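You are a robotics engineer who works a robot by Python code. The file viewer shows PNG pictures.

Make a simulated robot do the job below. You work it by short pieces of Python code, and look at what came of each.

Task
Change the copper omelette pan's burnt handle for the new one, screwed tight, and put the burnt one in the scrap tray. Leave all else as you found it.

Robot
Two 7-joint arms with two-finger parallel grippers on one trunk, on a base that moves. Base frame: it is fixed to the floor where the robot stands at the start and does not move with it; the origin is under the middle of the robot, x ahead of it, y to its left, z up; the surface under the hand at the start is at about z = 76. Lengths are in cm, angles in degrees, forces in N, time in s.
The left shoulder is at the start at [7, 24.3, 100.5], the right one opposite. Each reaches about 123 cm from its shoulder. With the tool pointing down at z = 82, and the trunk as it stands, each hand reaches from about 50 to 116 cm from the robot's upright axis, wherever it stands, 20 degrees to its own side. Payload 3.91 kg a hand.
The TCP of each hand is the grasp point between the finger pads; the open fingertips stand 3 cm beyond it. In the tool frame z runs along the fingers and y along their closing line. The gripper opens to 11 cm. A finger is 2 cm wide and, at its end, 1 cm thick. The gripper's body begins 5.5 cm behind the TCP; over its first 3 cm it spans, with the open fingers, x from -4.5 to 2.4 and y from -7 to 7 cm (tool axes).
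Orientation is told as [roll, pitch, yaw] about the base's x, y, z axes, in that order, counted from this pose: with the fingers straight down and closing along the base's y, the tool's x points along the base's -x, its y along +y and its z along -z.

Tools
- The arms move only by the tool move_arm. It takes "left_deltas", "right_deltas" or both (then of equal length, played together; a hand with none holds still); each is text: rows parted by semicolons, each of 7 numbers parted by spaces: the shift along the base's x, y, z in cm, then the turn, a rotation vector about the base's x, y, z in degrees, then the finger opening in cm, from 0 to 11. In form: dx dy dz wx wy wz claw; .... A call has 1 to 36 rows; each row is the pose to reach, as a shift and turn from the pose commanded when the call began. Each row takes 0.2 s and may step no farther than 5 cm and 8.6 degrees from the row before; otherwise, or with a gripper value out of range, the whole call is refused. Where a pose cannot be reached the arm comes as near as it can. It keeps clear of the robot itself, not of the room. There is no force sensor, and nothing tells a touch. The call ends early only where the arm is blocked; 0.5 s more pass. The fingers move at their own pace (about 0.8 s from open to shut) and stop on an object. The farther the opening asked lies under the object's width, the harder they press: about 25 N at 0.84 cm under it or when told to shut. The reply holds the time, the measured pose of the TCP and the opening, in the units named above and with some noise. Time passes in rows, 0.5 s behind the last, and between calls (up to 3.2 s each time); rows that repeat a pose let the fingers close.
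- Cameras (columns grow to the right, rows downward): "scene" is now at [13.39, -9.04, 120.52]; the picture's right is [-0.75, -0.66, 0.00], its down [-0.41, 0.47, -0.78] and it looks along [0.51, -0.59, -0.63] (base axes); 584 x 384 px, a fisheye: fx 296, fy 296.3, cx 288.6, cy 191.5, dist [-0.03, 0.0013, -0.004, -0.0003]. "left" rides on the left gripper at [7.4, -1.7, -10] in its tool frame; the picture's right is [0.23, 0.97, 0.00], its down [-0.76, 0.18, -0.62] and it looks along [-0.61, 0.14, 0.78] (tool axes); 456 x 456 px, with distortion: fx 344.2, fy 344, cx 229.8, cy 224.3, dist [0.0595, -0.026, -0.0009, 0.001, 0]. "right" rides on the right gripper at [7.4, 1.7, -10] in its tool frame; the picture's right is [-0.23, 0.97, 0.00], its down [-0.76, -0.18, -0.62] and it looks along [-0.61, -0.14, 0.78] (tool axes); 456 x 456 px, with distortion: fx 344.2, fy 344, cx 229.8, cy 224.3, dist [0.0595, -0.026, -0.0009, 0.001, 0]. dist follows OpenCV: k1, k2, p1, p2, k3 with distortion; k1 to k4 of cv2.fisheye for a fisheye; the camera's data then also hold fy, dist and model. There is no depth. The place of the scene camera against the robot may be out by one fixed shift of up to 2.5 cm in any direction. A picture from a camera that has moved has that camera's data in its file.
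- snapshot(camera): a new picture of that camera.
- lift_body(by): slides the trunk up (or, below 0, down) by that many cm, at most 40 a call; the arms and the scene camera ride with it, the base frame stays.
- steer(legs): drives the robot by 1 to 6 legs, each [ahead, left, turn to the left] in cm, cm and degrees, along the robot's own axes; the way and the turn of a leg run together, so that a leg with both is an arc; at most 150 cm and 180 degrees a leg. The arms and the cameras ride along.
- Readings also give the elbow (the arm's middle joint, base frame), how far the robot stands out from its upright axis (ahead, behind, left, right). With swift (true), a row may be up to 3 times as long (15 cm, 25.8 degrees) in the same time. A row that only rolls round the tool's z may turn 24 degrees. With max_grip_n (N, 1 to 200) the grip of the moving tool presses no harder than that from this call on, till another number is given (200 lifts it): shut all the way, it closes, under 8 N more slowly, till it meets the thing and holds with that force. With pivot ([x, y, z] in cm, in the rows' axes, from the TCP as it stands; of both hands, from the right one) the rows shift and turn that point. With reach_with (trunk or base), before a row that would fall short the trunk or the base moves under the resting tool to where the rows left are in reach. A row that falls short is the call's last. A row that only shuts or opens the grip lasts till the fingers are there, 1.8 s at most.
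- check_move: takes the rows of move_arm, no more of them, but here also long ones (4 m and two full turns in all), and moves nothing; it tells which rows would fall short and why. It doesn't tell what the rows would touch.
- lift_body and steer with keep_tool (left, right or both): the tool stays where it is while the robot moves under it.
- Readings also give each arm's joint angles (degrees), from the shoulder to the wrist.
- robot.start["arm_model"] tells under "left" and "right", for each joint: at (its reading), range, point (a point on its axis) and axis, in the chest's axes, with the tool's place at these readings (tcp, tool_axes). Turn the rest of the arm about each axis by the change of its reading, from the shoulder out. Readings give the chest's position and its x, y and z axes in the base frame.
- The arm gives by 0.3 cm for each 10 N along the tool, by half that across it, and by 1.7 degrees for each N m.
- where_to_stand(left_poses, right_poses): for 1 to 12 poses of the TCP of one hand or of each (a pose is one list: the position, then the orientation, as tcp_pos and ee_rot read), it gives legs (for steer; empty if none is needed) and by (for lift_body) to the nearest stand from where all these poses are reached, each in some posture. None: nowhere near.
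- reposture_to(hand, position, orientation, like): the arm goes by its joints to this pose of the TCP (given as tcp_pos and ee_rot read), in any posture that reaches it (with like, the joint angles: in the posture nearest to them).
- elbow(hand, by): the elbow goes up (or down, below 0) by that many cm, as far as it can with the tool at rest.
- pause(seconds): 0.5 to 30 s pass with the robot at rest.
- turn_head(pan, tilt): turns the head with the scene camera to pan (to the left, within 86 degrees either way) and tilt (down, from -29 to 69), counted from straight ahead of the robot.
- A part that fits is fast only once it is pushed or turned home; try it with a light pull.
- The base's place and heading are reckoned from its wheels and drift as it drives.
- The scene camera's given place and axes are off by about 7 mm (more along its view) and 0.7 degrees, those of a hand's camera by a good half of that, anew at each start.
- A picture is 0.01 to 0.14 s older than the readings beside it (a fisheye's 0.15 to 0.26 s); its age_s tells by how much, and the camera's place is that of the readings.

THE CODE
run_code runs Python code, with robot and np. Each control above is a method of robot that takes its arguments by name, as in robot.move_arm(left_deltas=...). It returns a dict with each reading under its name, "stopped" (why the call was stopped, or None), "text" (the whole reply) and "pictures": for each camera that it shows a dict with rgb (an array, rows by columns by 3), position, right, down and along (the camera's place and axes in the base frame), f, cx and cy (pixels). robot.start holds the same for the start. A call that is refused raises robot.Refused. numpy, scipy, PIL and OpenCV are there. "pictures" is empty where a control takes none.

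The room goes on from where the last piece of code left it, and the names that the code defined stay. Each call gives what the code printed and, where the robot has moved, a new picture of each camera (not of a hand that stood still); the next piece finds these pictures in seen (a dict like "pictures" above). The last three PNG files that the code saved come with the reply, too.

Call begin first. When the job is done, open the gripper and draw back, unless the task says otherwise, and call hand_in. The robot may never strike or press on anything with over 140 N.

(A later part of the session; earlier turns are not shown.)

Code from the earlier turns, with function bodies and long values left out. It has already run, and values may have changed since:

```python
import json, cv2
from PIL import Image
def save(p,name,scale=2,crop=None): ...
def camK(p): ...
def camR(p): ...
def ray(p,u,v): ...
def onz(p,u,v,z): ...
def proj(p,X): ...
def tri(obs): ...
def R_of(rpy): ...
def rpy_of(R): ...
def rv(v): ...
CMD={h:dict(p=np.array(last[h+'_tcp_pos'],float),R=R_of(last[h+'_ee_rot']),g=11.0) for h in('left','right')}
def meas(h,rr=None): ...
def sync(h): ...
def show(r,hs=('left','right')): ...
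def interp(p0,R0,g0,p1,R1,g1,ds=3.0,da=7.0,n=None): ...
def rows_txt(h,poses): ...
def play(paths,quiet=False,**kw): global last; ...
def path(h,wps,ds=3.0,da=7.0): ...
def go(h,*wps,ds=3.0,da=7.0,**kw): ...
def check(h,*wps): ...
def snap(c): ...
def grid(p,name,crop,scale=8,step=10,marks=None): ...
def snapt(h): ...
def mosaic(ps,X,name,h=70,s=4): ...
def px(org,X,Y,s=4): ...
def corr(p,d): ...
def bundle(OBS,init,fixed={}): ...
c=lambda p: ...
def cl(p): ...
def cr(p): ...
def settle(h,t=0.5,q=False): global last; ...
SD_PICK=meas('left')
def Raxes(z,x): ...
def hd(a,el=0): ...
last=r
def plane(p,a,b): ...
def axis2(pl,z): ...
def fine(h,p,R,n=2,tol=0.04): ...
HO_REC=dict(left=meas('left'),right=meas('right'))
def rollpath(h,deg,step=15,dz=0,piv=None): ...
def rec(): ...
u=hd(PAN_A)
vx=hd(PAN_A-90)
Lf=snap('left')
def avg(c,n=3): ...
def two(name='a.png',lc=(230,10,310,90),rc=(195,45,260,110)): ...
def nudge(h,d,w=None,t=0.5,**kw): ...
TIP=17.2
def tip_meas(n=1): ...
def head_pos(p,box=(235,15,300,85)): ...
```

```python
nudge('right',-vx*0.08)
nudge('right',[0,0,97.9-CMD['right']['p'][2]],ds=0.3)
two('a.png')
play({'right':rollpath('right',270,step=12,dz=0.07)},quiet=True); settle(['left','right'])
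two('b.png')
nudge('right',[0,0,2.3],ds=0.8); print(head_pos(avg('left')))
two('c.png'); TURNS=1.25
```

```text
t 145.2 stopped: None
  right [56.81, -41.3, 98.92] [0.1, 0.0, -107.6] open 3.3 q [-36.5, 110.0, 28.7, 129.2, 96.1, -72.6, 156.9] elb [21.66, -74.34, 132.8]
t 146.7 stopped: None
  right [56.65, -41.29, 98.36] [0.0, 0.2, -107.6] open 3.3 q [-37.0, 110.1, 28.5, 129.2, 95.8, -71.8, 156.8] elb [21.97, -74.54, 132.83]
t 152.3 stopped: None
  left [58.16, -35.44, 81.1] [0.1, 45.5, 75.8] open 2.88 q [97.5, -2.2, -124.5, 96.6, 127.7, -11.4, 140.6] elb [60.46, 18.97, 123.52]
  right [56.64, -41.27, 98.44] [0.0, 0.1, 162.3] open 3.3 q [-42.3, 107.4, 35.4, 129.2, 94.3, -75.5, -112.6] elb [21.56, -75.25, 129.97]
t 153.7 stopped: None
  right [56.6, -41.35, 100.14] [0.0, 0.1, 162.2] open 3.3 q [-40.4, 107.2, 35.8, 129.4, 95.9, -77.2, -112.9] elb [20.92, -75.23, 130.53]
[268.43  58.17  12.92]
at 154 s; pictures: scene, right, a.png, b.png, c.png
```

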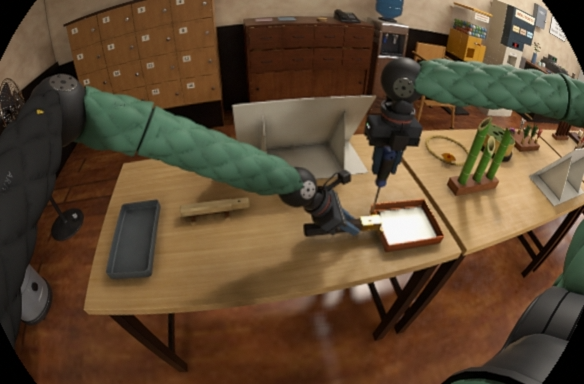

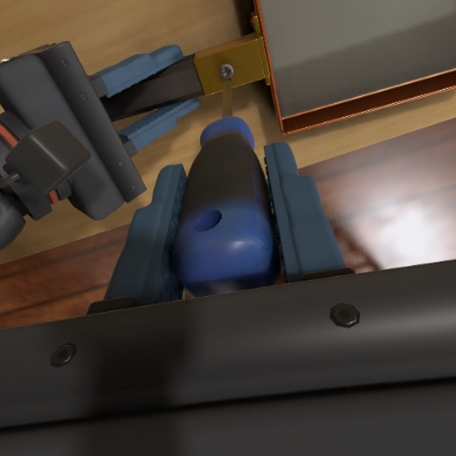

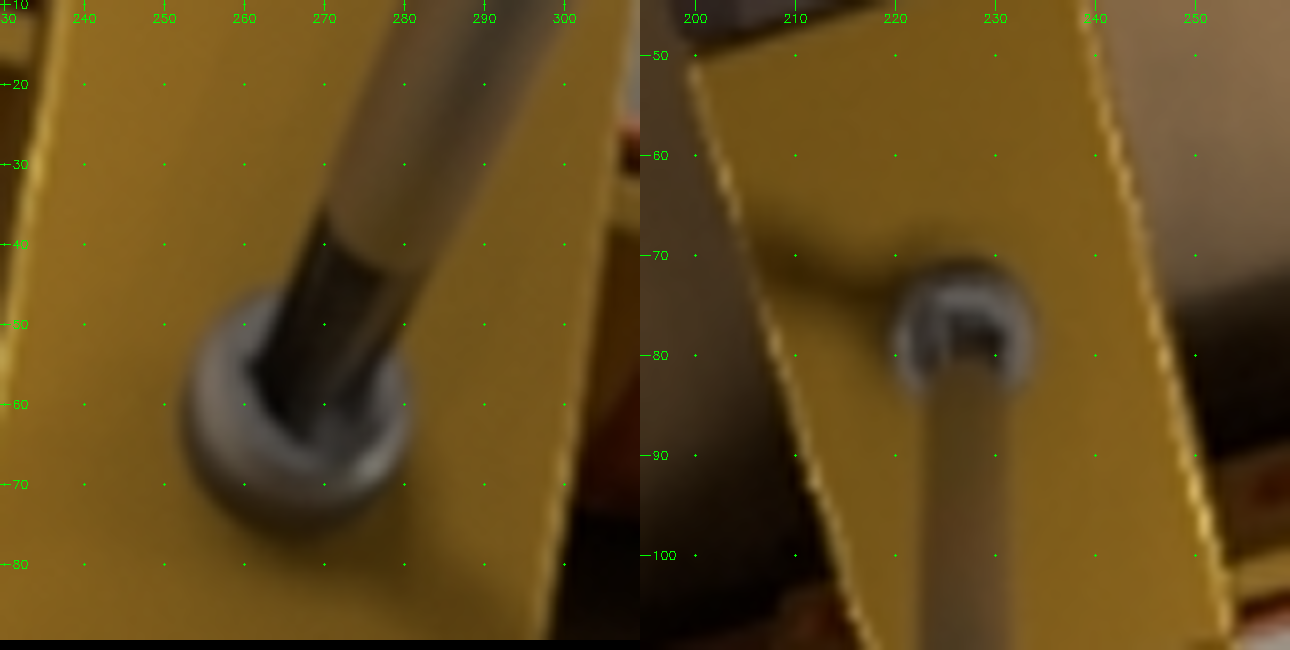

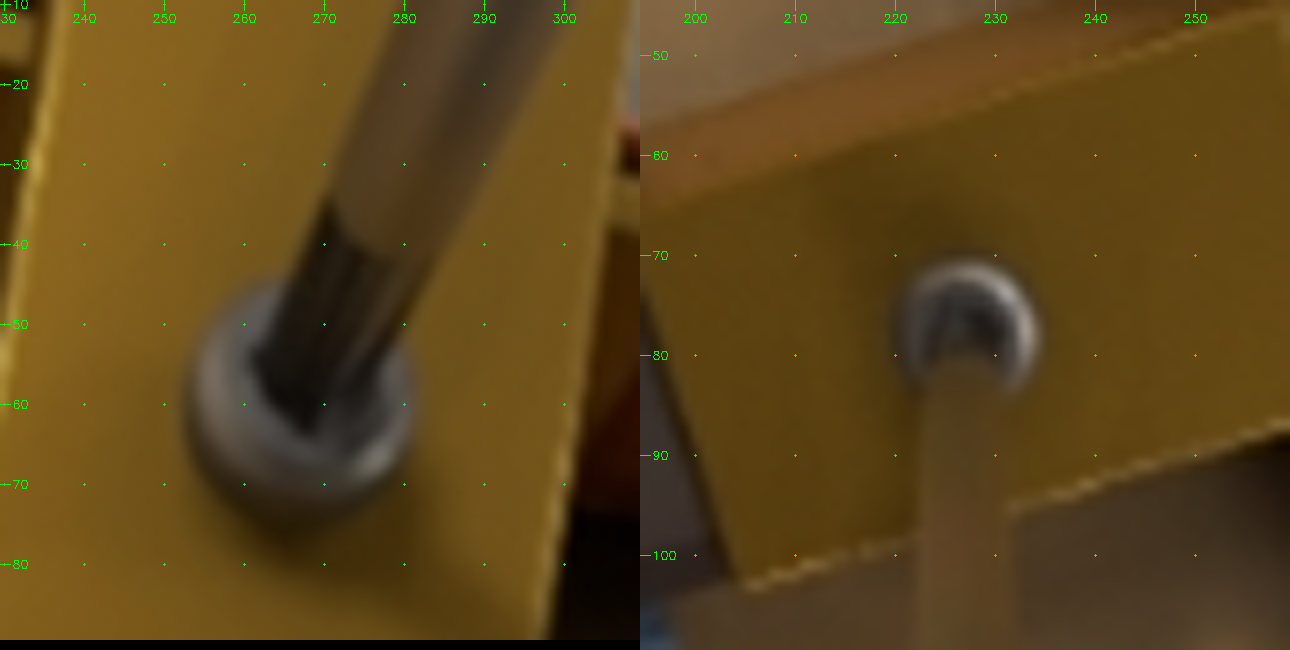

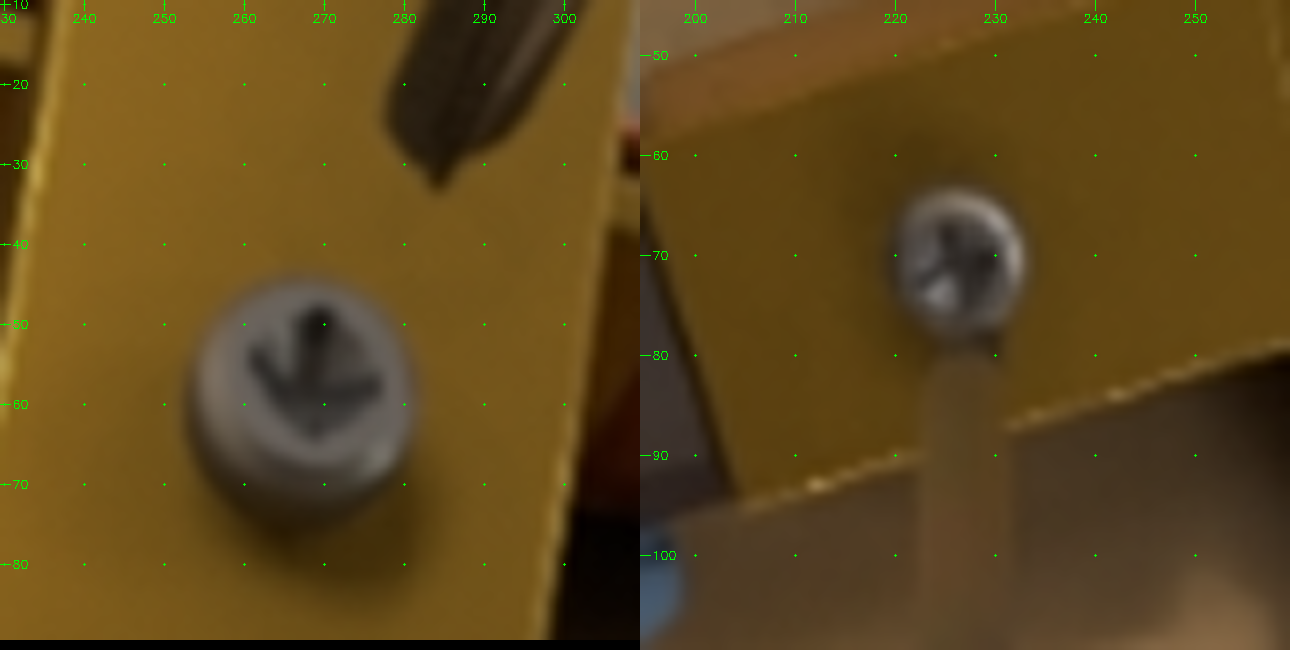

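```python
ZS=98.44
def stroke(sign=1,deg=270,press=0.45,pitch=0.1,pic=None,step=12):
    global ZS,TURNS
    play({'right':rollpath('right',-sign*deg,step=18)},quiet=True)
    go('right',(np.array([*CMD['right']['p'][:2],ZS+0.7]),),ds=0.8,quiet=True)
    go('right',(np.array([*CMD['right']['p'][:2],ZS-press]),),ds=0.25,quiet=True); settle('right',0.5,True)
    z0=last['right_tcp_pos'];p0=avg('left',2)
    if z0[2]>ZS+0.22:
        print('not seated?',z0,ZS); two('a.png'); return False
    play({'right':rollpath('right',sign*deg,step=step,dz=sign*pitch*deg/360)},quiet=True); settle('right',0.5,True)
    z1=last['right_tcp_pos'];y1=last['right_ee_rot'];lf=last['left_tcp_pos'],last['left_ee_rot'];p1=avg('left',2)
    ZS+=sign*pitch*deg/360;TURNS+=sign*deg/360
    go('right',(np.array([*CMD['right']['p'][:2],ZS+1.9]),),ds=0.8,quiet=True); settle('right',0.5,True)
    p2=avg('left',3)
    print('turns',TURNS,'seat',z0,'end',z1,y1,'ZS %.2f'%ZS,'head',head_pos(p2),'left',lf)
    if pic:
        Image.fromarray(np.hstack([cv2.resize(q['rgb'][10:90,235:305],None,fx=6,fy=6,interpolation=cv2.INTER_CUBIC) for q in (p0,p1,p2)])).save(pic)
    return True
for i in range(2):
    if not stroke(pic='abc'[i]+'.png'): break
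```

```text
turns 2.0 seat [56.68, -41.4, 98.47] end [56.7, -41.34, 98.44] [0.0, -0.1, 162.2] ZS 98.52 head [268.98  57.03  13.04] left ([58.16, -35.44, 81.1], [0.1, 45.4, 75.8])
turns 2.75 seat [56.77, -41.21, 98.48] end [56.72, -41.23, 98.65] [-0.1, 0.1, 162.2] ZS 98.59 head [269.7   55.78  13.15] left ([58.16, -35.44, 81.1], [0.1, 45.4, 75.7])
at 180 s; pictures: scene, a.png, b.png
```

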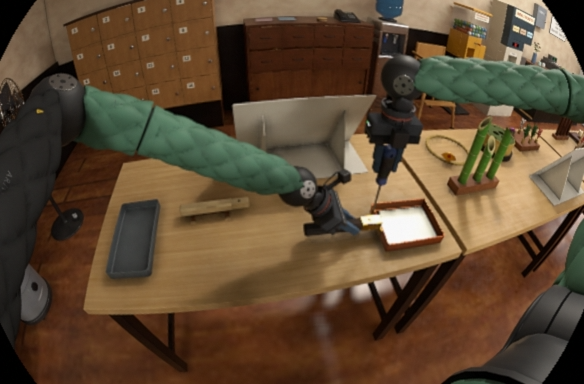

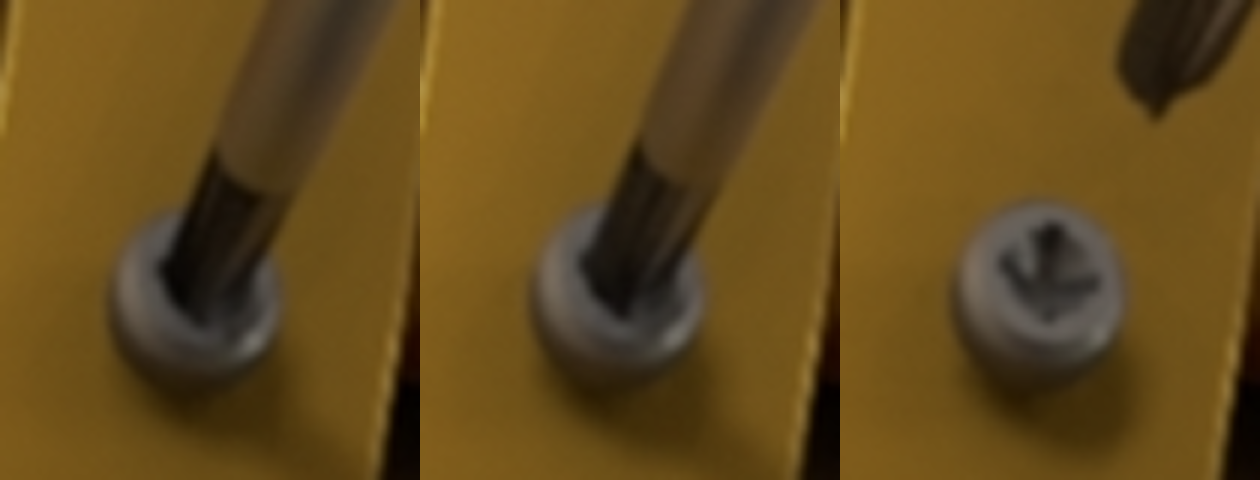

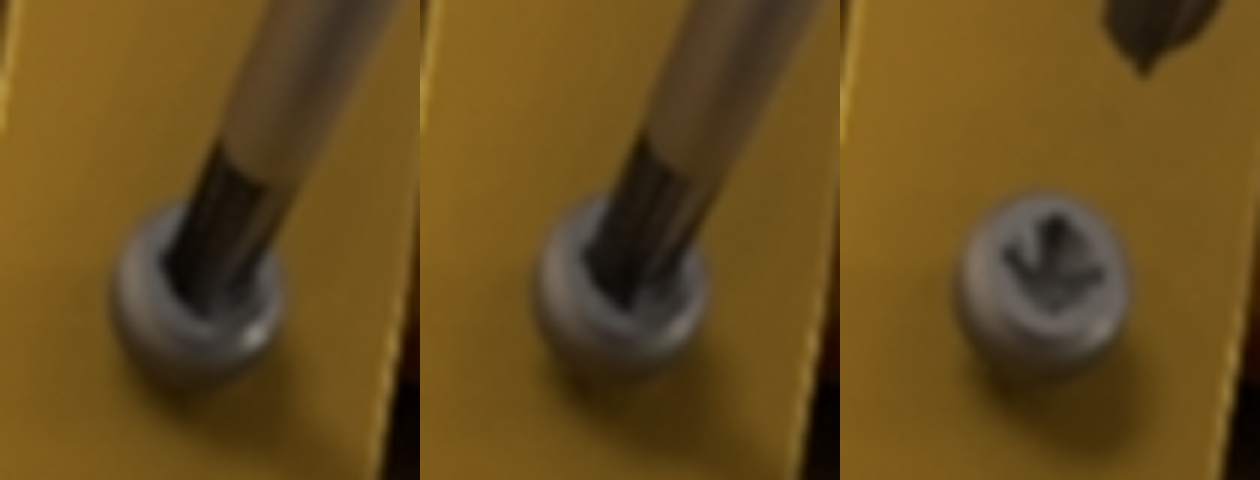

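```python
A0=avg('left');B0=avg('right')
nudge('left',u*0.5,ds=0.15)
A1=avg('left');B1=avg('right')
Image.fromarray(np.hstack([cv2.resize(q['rgb'][0:200,170:340],None,fx=3,fy=3,interpolation=cv2.INTER_CUBIC) for q in (A0,A1)])).save('a.png')
Image.fromarray(np.hstack([cv2.resize(q['rgb'][10:150,140:310],None,fx=3,fy=3,interpolation=cv2.INTER_CUBIC) for q in (B0,B1)])).save('b.png')
print(head_pos(A0),head_pos(A1))
```

```text
t 181.7 stopped: None
  left [58.36, -35.24, 81.05] [0.0, 45.5, 75.8] open 2.88 q [97.4, -1.6, -124.3, 97.1, 127.5, -11.5, 140.2] elb [60.9, 19.59, 123.6]
[269.7   55.8   13.15] [270.    52.62  12.99]
at 182 s; pictures: scene, left, a.png, b.png
```

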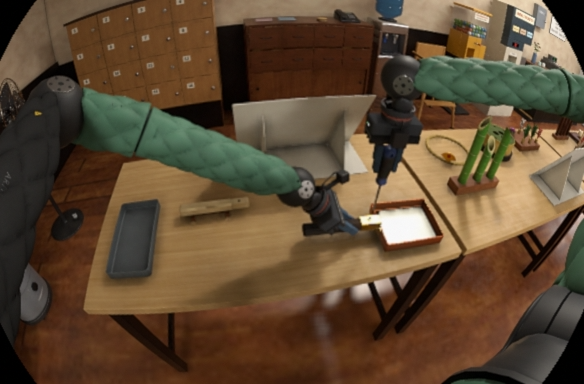

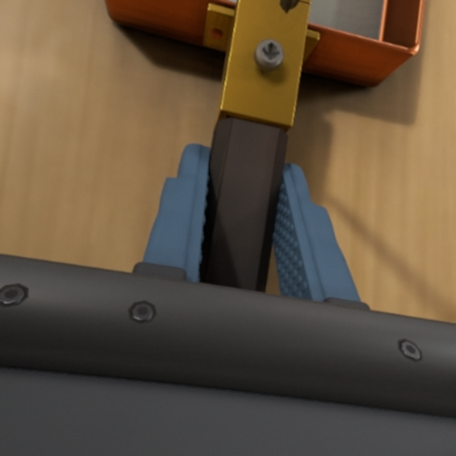

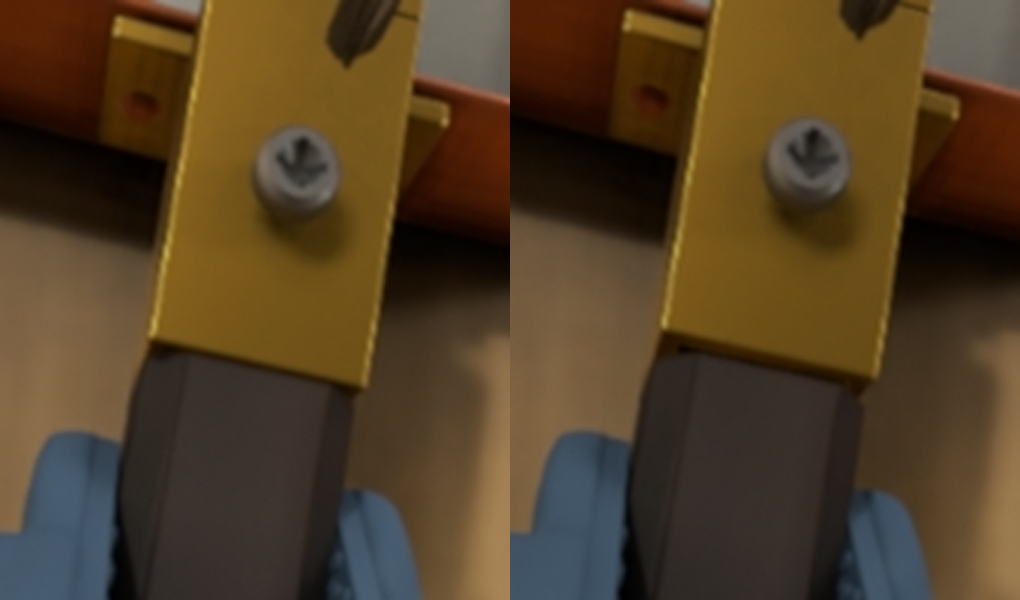

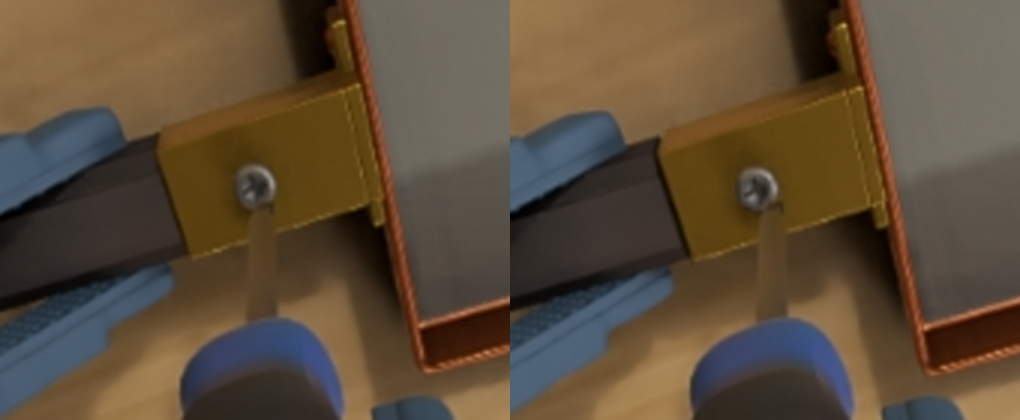

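```python
nudge('left',-u*0.5,ds=0.15)
nudge('right',[0,0,ZS+0.65-CMD['right']['p'][2]])
two('a.png')
```

```text
t 183.2 stopped: None
  left [58.33, -35.35, 81.0] [0.2, 45.5, 75.7] open 2.88 q [97.3, -1.8, -124.2, 96.7, 127.5, -11.8, 140.3] elb [60.74, 19.91, 123.43]
t 184.6 stopped: None
  right [56.65, -41.31, 99.08] [0.4, 0.0, 162.2] open 3.3 q [-39.1, 108.5, 32.6, 129.3, 95.6, -75.2, -112.6] elb [21.39, -74.76, 131.3]
at 185 s; pictures: scene, right, a.png
```

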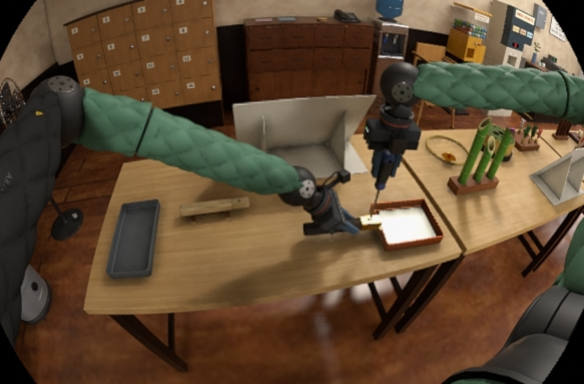

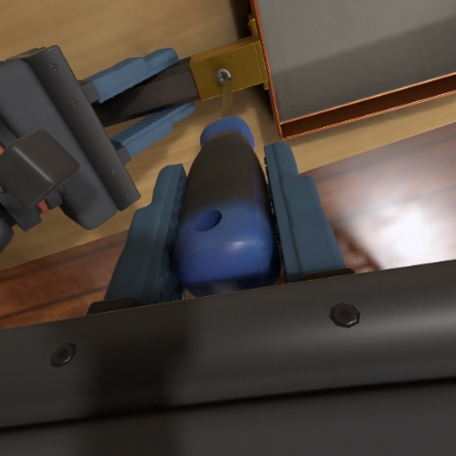

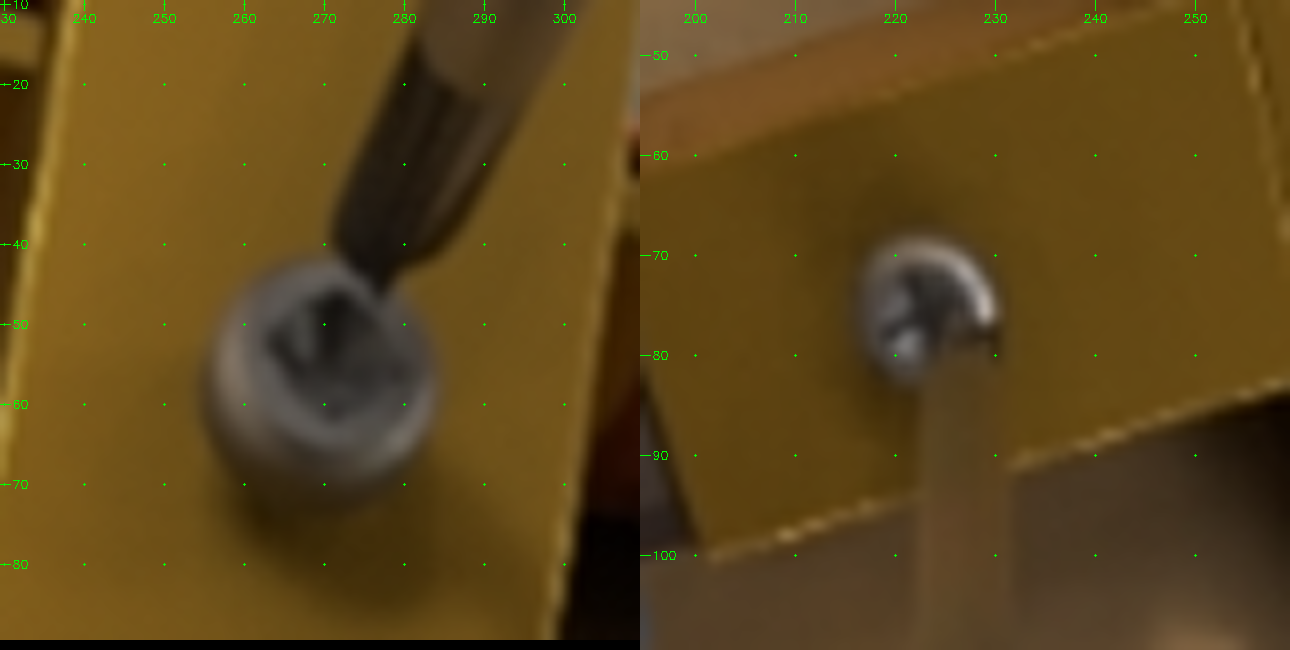

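```python
nudge('right',u*0.25)
two('a.png')
nudge('right',[0,0,1.0],ds=0.8)
stroke(pic='b.png')
```

```text
t 185.5 stopped: None
  right [56.61, -41.11, 99.17] [0.4, 0.0, 162.2] open 3.3 q [-39.2, 108.8, 32.7, 129.3, 95.7, -74.9, -112.3] elb [21.55, -74.89, 131.62]
t 186.8 stopped: None
  right [56.79, -41.01, 100.18] [0.4, 0.0, 162.2] open 3.3 q [-38.2, 108.9, 33.0, 129.2, 96.8, -75.8, -112.6] elb [21.64, -74.82, 131.77]
turns 3.5 seat [56.59, -41.12, 98.58] end [56.76, -41.02, 98.73] [0.2, 0.1, 162.3] ZS 98.67 head [271.29  54.77  13.3 ] left ([58.22, -35.46, 81.05], [0.0, 45.3, 75.6])
at 200 s; pictures: scene, right, a.png, b.png
```

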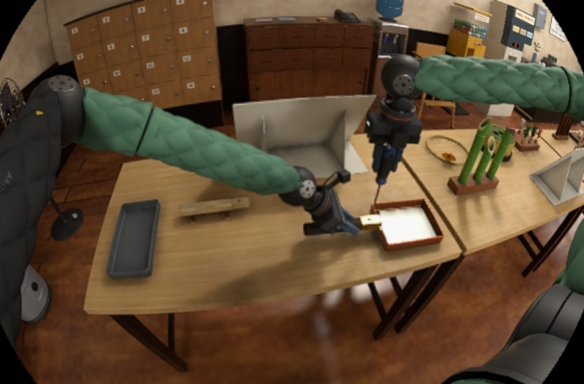

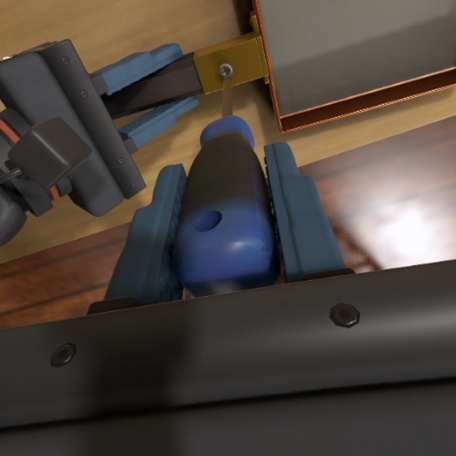

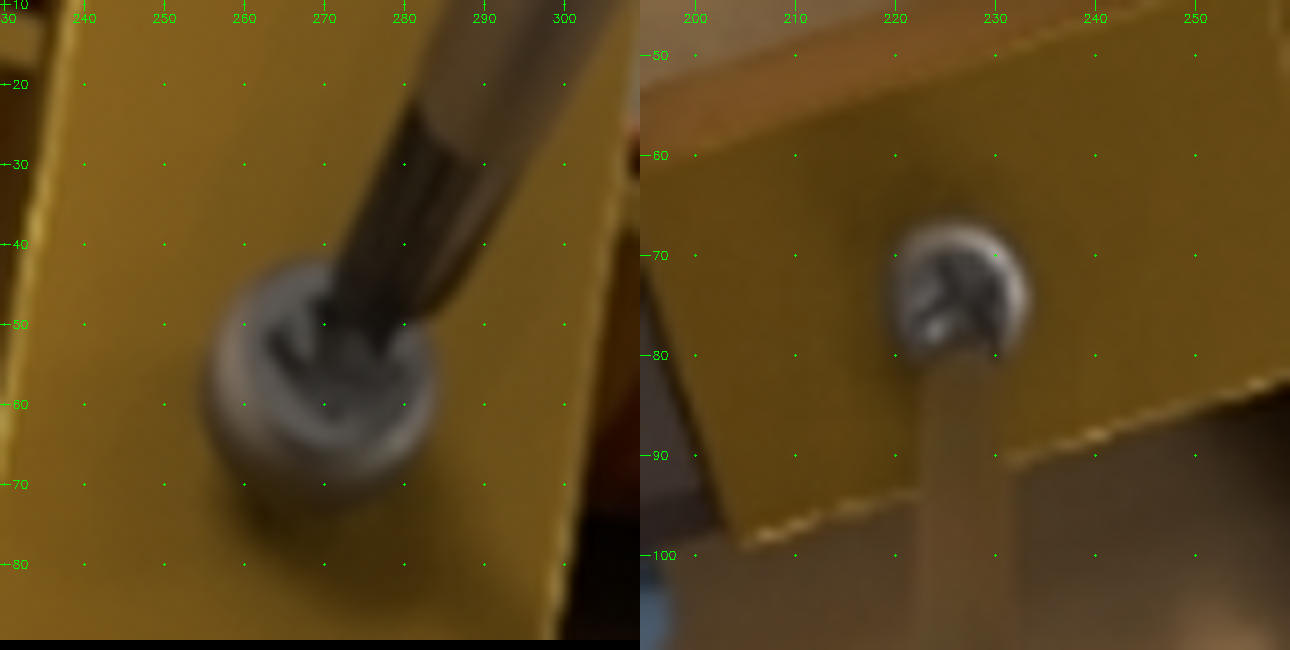

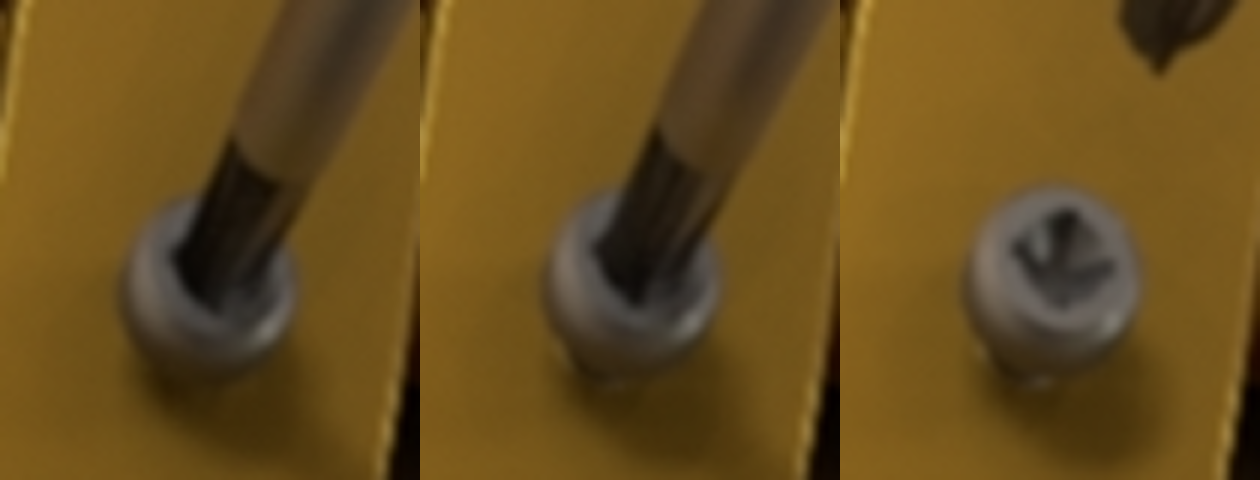

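```python
def pulltest(d=0.6):
    A0=avg('left');B0=avg('right')
    nudge('left',u*d,ds=0.15)
    A1=avg('left');B1=avg('right')
    a=np.hstack([cv2.resize(q['rgb'][0:200,170:340],None,fx=3,fy=3,interpolation=cv2.INTER_CUBIC) for q in (A0,A1)])
    b=np.hstack([cv2.resize(q['rgb'][10:150,140:310],None,fx=3,fy=3,interpolation=cv2.INTER_CUBIC) for q in (B0,B1)])
    Image.fromarray(np.vstack([a,b])).save('c.png')
    print(head_pos(A0),head_pos(A1))
pulltest(0.7)
```

```text
t 201.6 stopped: None
  left [58.3, -35.02, 80.99] [0.1, 45.6, 75.9] open 2.88 q [97.4, -1.4, -124.3, 97.2, 127.4, -11.4, 140.3] elb [60.67, 19.87, 123.48]
[271.29  54.7   13.21] [270.34  51.56  13.14]
at 202 s; pictures: scene, left, c.png
```

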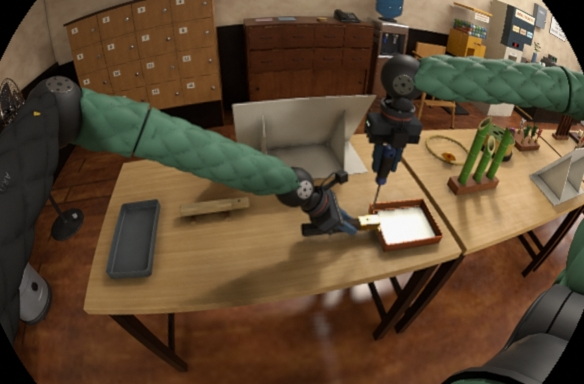

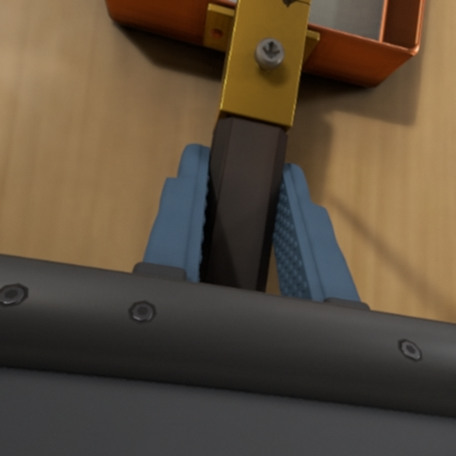

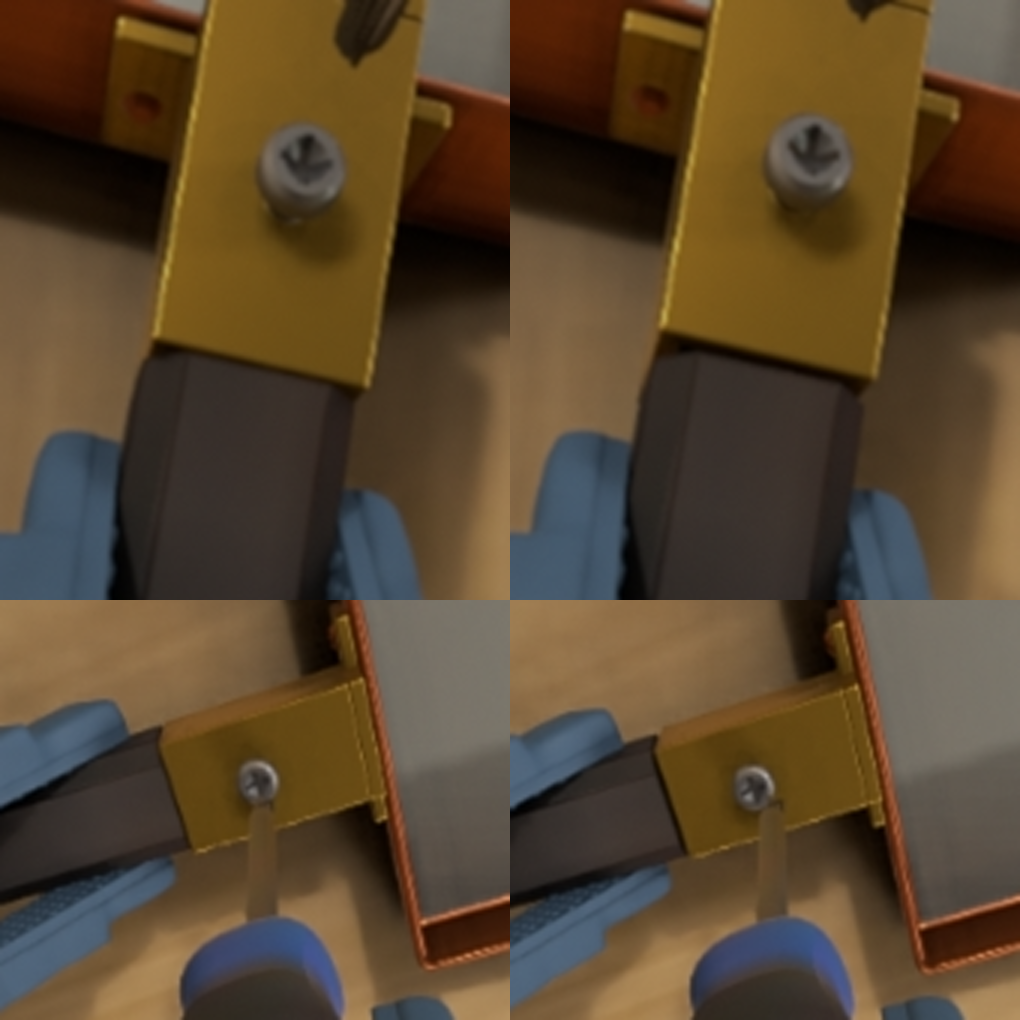

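```python
def blobR(p,c=(226.8,70),w=13):
    x0,y0=int(c[0]-w),int(c[1]-w); im=cv2.resize(p['rgb'][y0:y0+2*w,x0:x0+2*w].astype(np.float32),None,fx=6,fy=6,interpolation=cv2.INTER_CUBIC)
    ratio=cv2.GaussianBlur(im[...,2]/(im[...,0]+5),(0,0),2)
    yy,xx=np.mgrid[-45:46,-45:46];rr=np.hypot(xx,yy)
    k=(rr<=36).astype(np.float32);k/=k.sum();ring=((rr>39)&(rr<=45)&(yy<20)).astype(np.float32);k-=ring/ring.sum()
    s=cv2.filter2D(np.clip(ratio,0.2,0.9),-1,k,borderType=cv2.BORDER_REPLICATE)
    j,i=np.unravel_index(s.argmax(),s.shape);return np.array([x0+(i+.5)/6-.5,y0+(j+.5)/6-.5]),s.max()
def align(h=1.9,tol=0.07,n=3,pic=None):
    for i in range(n):
        settle('right',0.5,True);p=avg('right',2);pm,Rm=meas('right');hh=pm[2]-ZS
        tgt=np.array([226.9,77.7-4.0*hh]);b,sc_=blobR(p,tgt)
        z=pm[2]-17-hh;e=onz(cr(p),*b,z)-onz(cr(p),*tgt,z)
        print('  align h %.2f'%hh,b,'score %.2f'%sc_,'err',e)
        if pic: grid(p,pic,(200,45,255,100),8,marks=[b,tgt])
        if np.linalg.norm(e)<tol or i==n-1 or sc_<0.2 or np.linalg.norm(e)>0.9: return e
        go('right',(CMD['right']['p']+e*0.9,),quiet=True)
nudge('left',-u*0.7,ds=0.15)
align(pic='a.png')
```

```text
t 203.3 stopped: None
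  left [58.2, -35.43, 81.08] [0.1, 45.4, 75.7] open 2.88 q [97.6, -1.9, -124.4, 97.0, 127.4, -11.5, 140.7] elb [60.77, 19.43, 123.54]
  align h 1.90 [224.08  68.58] score 0.42 err [0.21 0.14 0.  ]
  align h 1.83 [227.42  68.92] score 0.43 err [ 0.07 -0.09  0.  ]
  align h 1.91 [227.42  70.92] score 0.41 err [-0.08 -0.    0.  ]
at 206 s; pictures: scene, left, a.png
```

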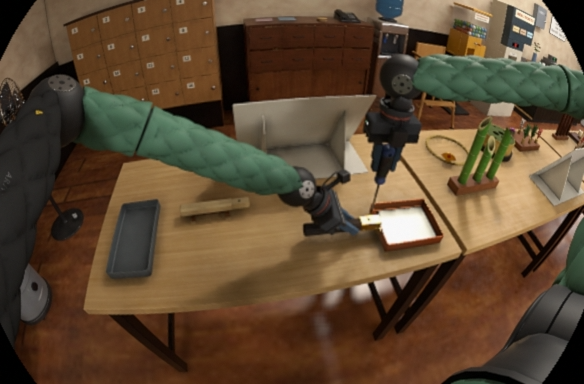

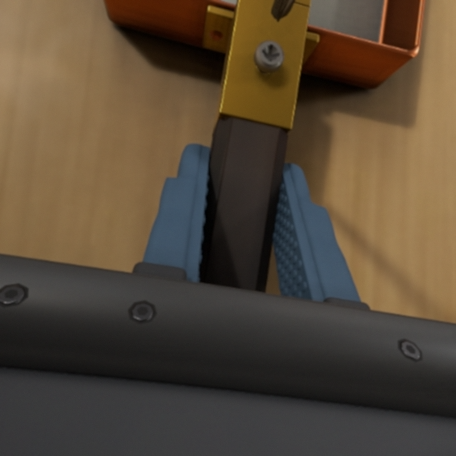

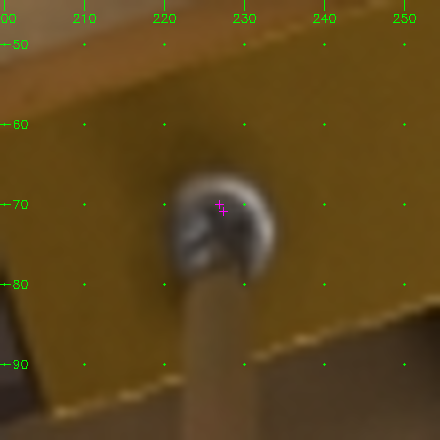

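```python
def blobR(p,c=(226.8,70),w=15):
    x0,y0=int(c[0]-w),int(c[1]-w); im=cv2.resize(p['rgb'][y0:y0+2*w,x0:x0+2*w].astype(np.float32),None,fx=6,fy=6,interpolation=cv2.INTER_CUBIC)
    ratio=cv2.GaussianBlur(im[...,2]/(im[...,0]+5),(0,0),2)
    yy,xx=np.mgrid[-50:51,-50:51];rr=np.hypot(xx,yy)
    k=((rr<=38)&(rr>24)).astype(np.float32);k/=k.sum();ring=((rr>40)&(rr<=50)).astype(np.float32);k-=ring/ring.sum()
    s=cv2.filter2D(np.clip(ratio,0.2,0.8),-1,k,borderType=cv2.BORDER_REPLICATE)
    j,i=np.unravel_index(s.argmax(),s.shape);return np.array([x0+(i+.5)/6-.5,y0+(j+.5)/6-.5]),s.max()
go('right',(np.array([*CMD['right']['p'][:2],ZS+2.8]),),ds=0.8,quiet=True)
align(pic='a.png',tol=0.09)
nudge('right',[0,0,ZS+0.65-CMD['right']['p'][2]],ds=0.8)
two('b.png')
```

```text
align h 2.79 [227.25  69.75] score 0.36 err [-0.22  0.1   0.  ]
  align h 2.73 [227.75  67.92] score 0.36 err [-0.11 -0.02  0.  ]
  align h 2.78 [227.25  66.08] score 0.36 err [ 0.02 -0.04  0.  ]
t 210.6 stopped: None
  right [56.55, -41.01, 99.32] [0.2, 0.0, 162.3] open 3.3 q [-37.4, 109.4, 30.8, 129.5, 96.3, -74.1, -112.7] elb [21.72, -74.84, 132.25]
at 211 s; pictures: scene, right, a.png, b.png
```

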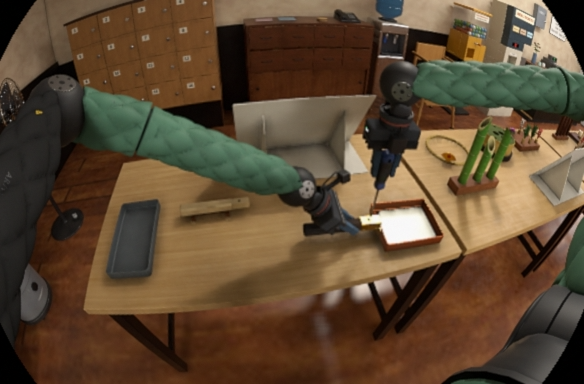

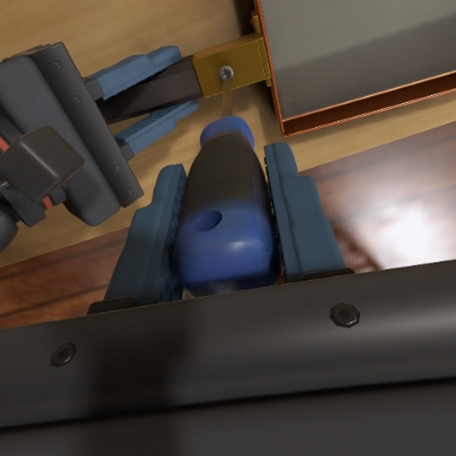

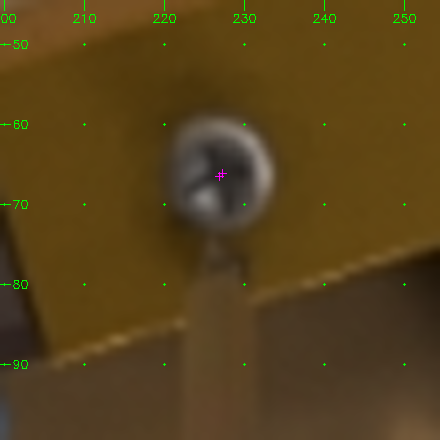

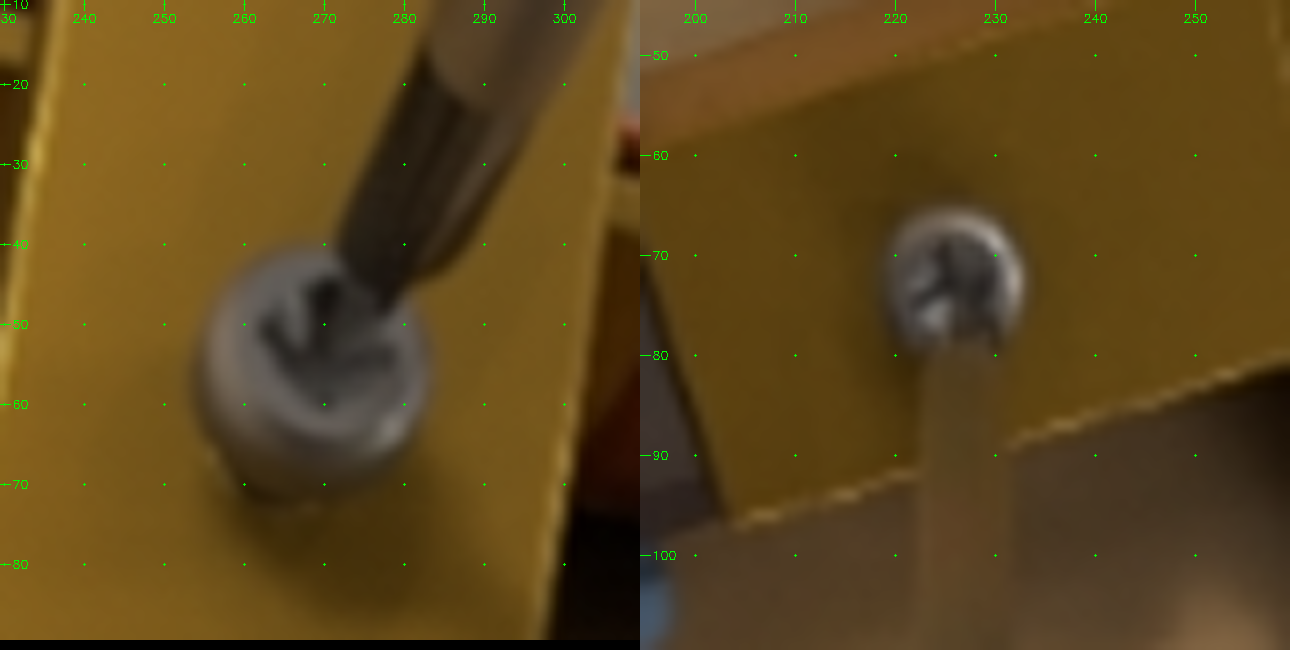

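```python
nudge('right',vx*0.05+[0,0,1.0],ds=0.8)
stroke(pic='b.png')
```

```text
t 211.9 stopped: None
  right [56.69, -40.99, 100.35] [0.2, 0.0, 162.3] open 3.3 q [-36.6, 109.4, 31.1, 129.4, 97.2, -74.8, -112.9] elb [21.25, -74.85, 132.21]
turns 4.25 seat [56.77, -40.9, 98.5] end [56.74, -40.9, 98.55] [0.2, 0.1, 162.1] ZS 98.74 head [270.27  54.61  13.22] left ([58.28, -35.39, 80.97], [0.1, 45.4, 75.8])
at 225 s; pictures: scene, right, b.png
```

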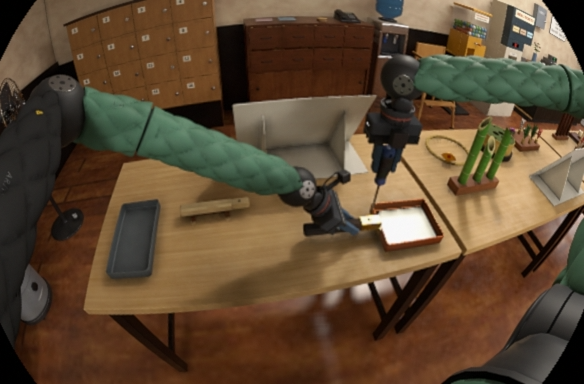

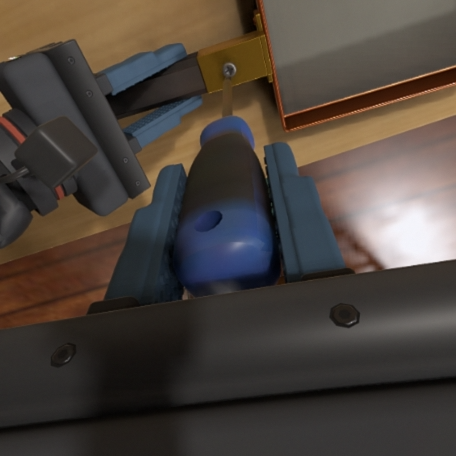

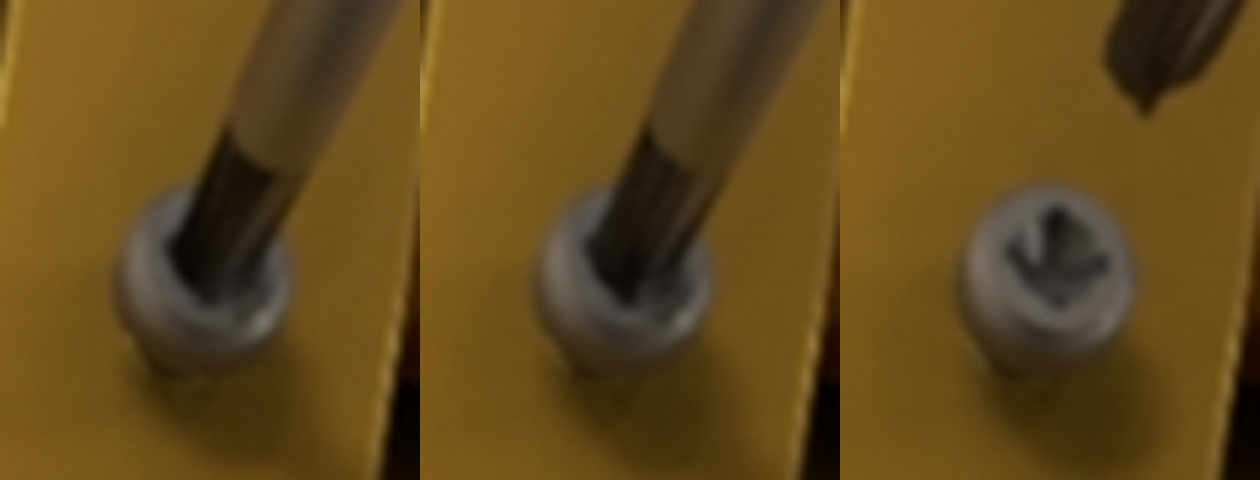

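```python
REF_L=avg('left'); REF_pose=meas('left')
go('right',(np.array([*CMD['right']['p'][:2],108]),),ds=1.5,quiet=True)
play({'right':rollpath('right',-72,step=12)},quiet=True)
go('left',(None,None,7),quiet=True)
p0=CMD['left']['p']
go('left',(p0+u*3+[0,0,6],),ds=1.5,quiet=True)
go('left',([63,-18,94],Raxes(hd(-97,-20),[0,0,1])),(HO_REC['left'][0]+[0,8,0],HO_REC['left'][1]),quiet=True)
sync('left'); fine('left',HO_REC['left'][0]+[0,8,0],HO_REC['left'][1],n=1)
sync('right'); go('right',([62,-28,106],[0,0,90]),HO_REC['right'],quiet=True); fine('right',*HO_REC['right'],n=1)
show(last)
```

```text
t 234.5 stopped: None
  left [65.83, -8.05, 98.19] [10.1, 89.4, 100.1] open 7.04 q [56.9, 40.2, -72.6, 114.3, 140.5, -21.6, 105.4] elb [44.16, 56.56, 95.73]
t 238.7 stopped: None
  right [65.79, -17.9, 102.49] [-0.6, 4.0, 90.3] open 3.3 q [-49.4, 142.7, 44.4, 120.6, 107.9, -63.7, -24.1] elb [42.76, -54.96, 145.77]
t 238.7 stopped: None
  left [65.92, -8.0, 98.13] [11.0, 89.5, 101.3] open 7.04 q [57.0, 40.2, -72.7, 114.4, 140.4, -21.5, 105.5] elb [43.96, 56.27, 95.91]
  right [65.79, -17.9, 102.49] [-0.6, 4.0, 90.3] open 3.3 q [-49.4, 142.7, 44.4, 120.6, 107.9, -63.7, -24.1] elb [42.76, -54.96, 145.77]
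at 239 s; pictures: scene, right, left
```

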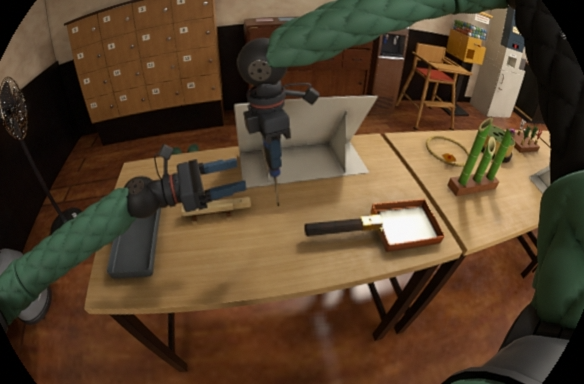

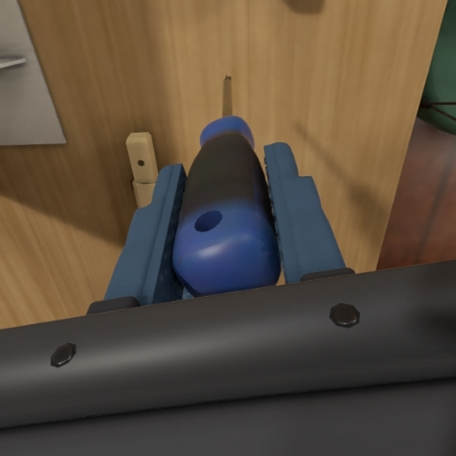

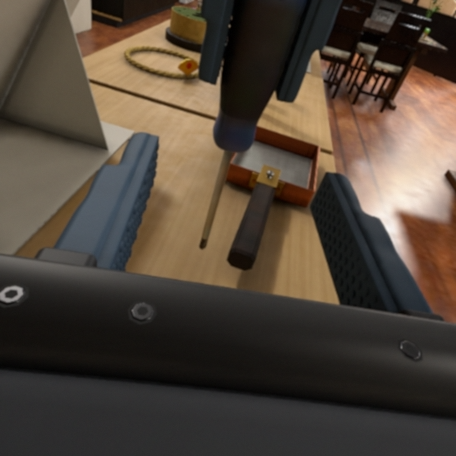

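```python
def handback():
    sync('left'); go('left',(HO_REC['left'][0]+[0,0,-0.1],HO_REC['left'][1]),ds=1.5,quiet=True); fine('left',HO_REC['left'][0]+[0,0,-0.1],HO_REC['left'][1],n=1)
    save(snap('left'),'a.png',1.5)
    go('left',(None,None,0),quiet=True); settle(['left','right'])
    if 2.5<last['left_opening']<3.2:
        go('right',(None,None,6),quiet=True)
        go('right',(CMD['right']['p']-CMD['right']['R'][:,2]*9,),ds=1.5,quiet=True)
        settle(['left','right'])
handback()
```

```text
t 241.7 stopped: None
  left [65.86, -15.88, 97.95] [-46.7, 89.6, 43.5] open 7.04 q [60.4, 32.7, -77.3, 111.5, 136.7, -15.9, 108.6] elb [48.69, 50.51, 95.67]
t 243.2 stopped: None
  left [65.86, -15.82, 97.95] [-23.8, 89.3, 66.1] open 2.79 q [61.0, 32.8, -77.8, 111.5, 136.6, -15.8, 109.1] elb [48.93, 50.64, 96.61]
  right [65.83, -17.97, 102.5] [-0.7, 4.0, 90.3] open 3.3 q [-49.4, 142.7, 44.4, 120.6, 107.7, -63.6, -24.0] elb [42.54, -54.9, 145.71]
t 246.0 stopped: None
  left [65.71, -15.97, 98.01] [-20.2, 89.2, 69.8] open 2.79 q [61.1, 32.8, -77.9, 111.5, 136.5, -15.7, 109.2] elb [48.96, 50.42, 96.23]
  right [65.71, -17.34, 111.61] [-0.7, 4.0, 90.3] open 6.0 q [-46.0, 140.3, 51.3, 119.1, 113.5, -72.6, -26.3] elb [39.87, -56.39, 147.23]
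at 246 s; pictures: scene, right, left, a.png
```

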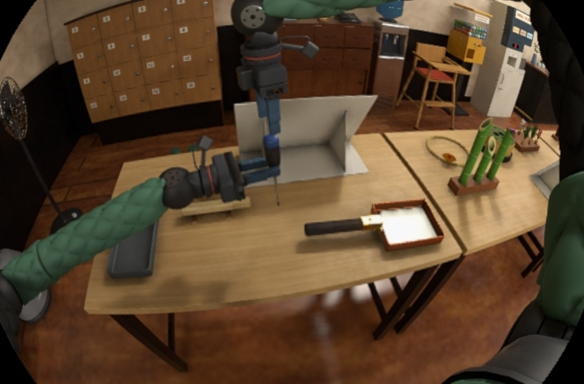

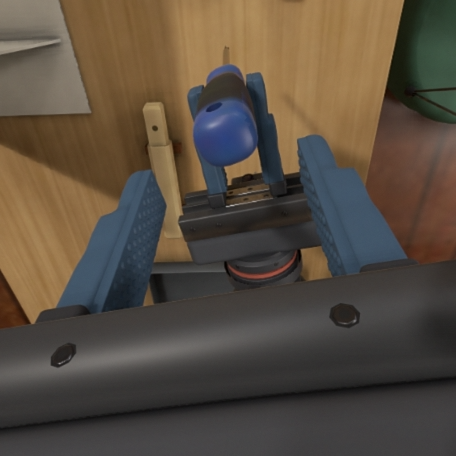

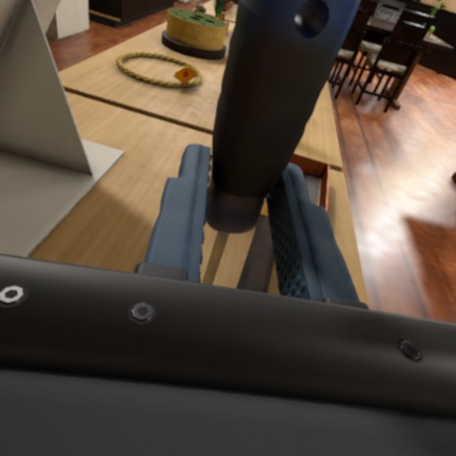

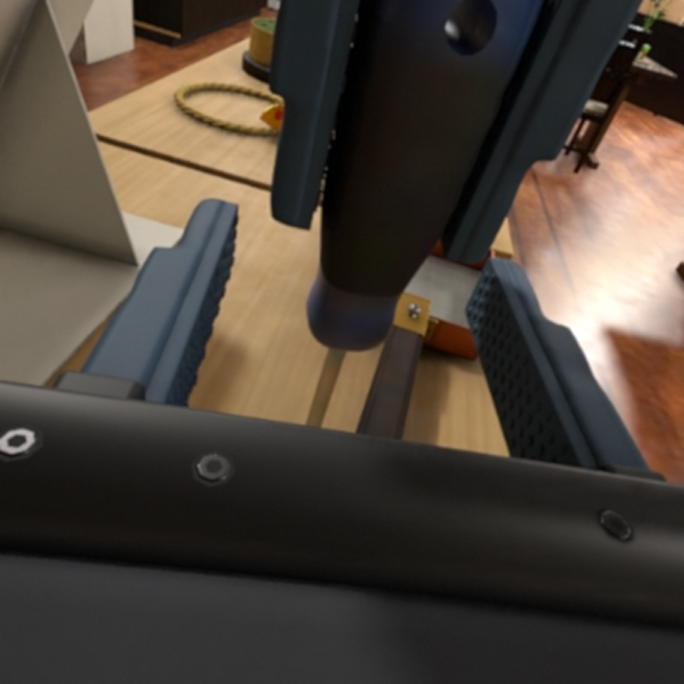

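```python
def lay_sd():
    sync('right');sync('left')
    go('right',([58,-40,108],[0,0,45]),quiet=True)
    go('left',([75,0,100],Raxes(hd(-95,-45),[0,0,1])),([90,7,98],SD_PICK[1]),(SD_PICK[0]+[0,0,3],),ds=2.5,da=6,quiet=True)
    fine('left',SD_PICK[0]+[0,0,3],SD_PICK[1],n=1)
    go('left',(SD_PICK[0]+[0,0,0.05],),ds=0.6,quiet=True); settle('left')
    save(snap('left'),'a.png',1.5)
lay_sd()
```

```text
t 255.3 stopped: None
  left [99.01, 6.79, 82.51] [0.3, -0.4, 78.6] open 2.78 q [94.8, 13.8, -121.6, 59.4, 110.4, -66.8, 118.7] elb [60.23, 34.16, 121.08]
t 257.1 stopped: None
  left [99.03, 6.67, 79.65] [0.4, -0.4, 78.7] open 2.78 q [93.0, 12.9, -122.5, 57.6, 110.5, -65.3, 118.1] elb [60.42, 33.26, 119.33]
at 257 s; pictures: scene, right, left, a.png
```

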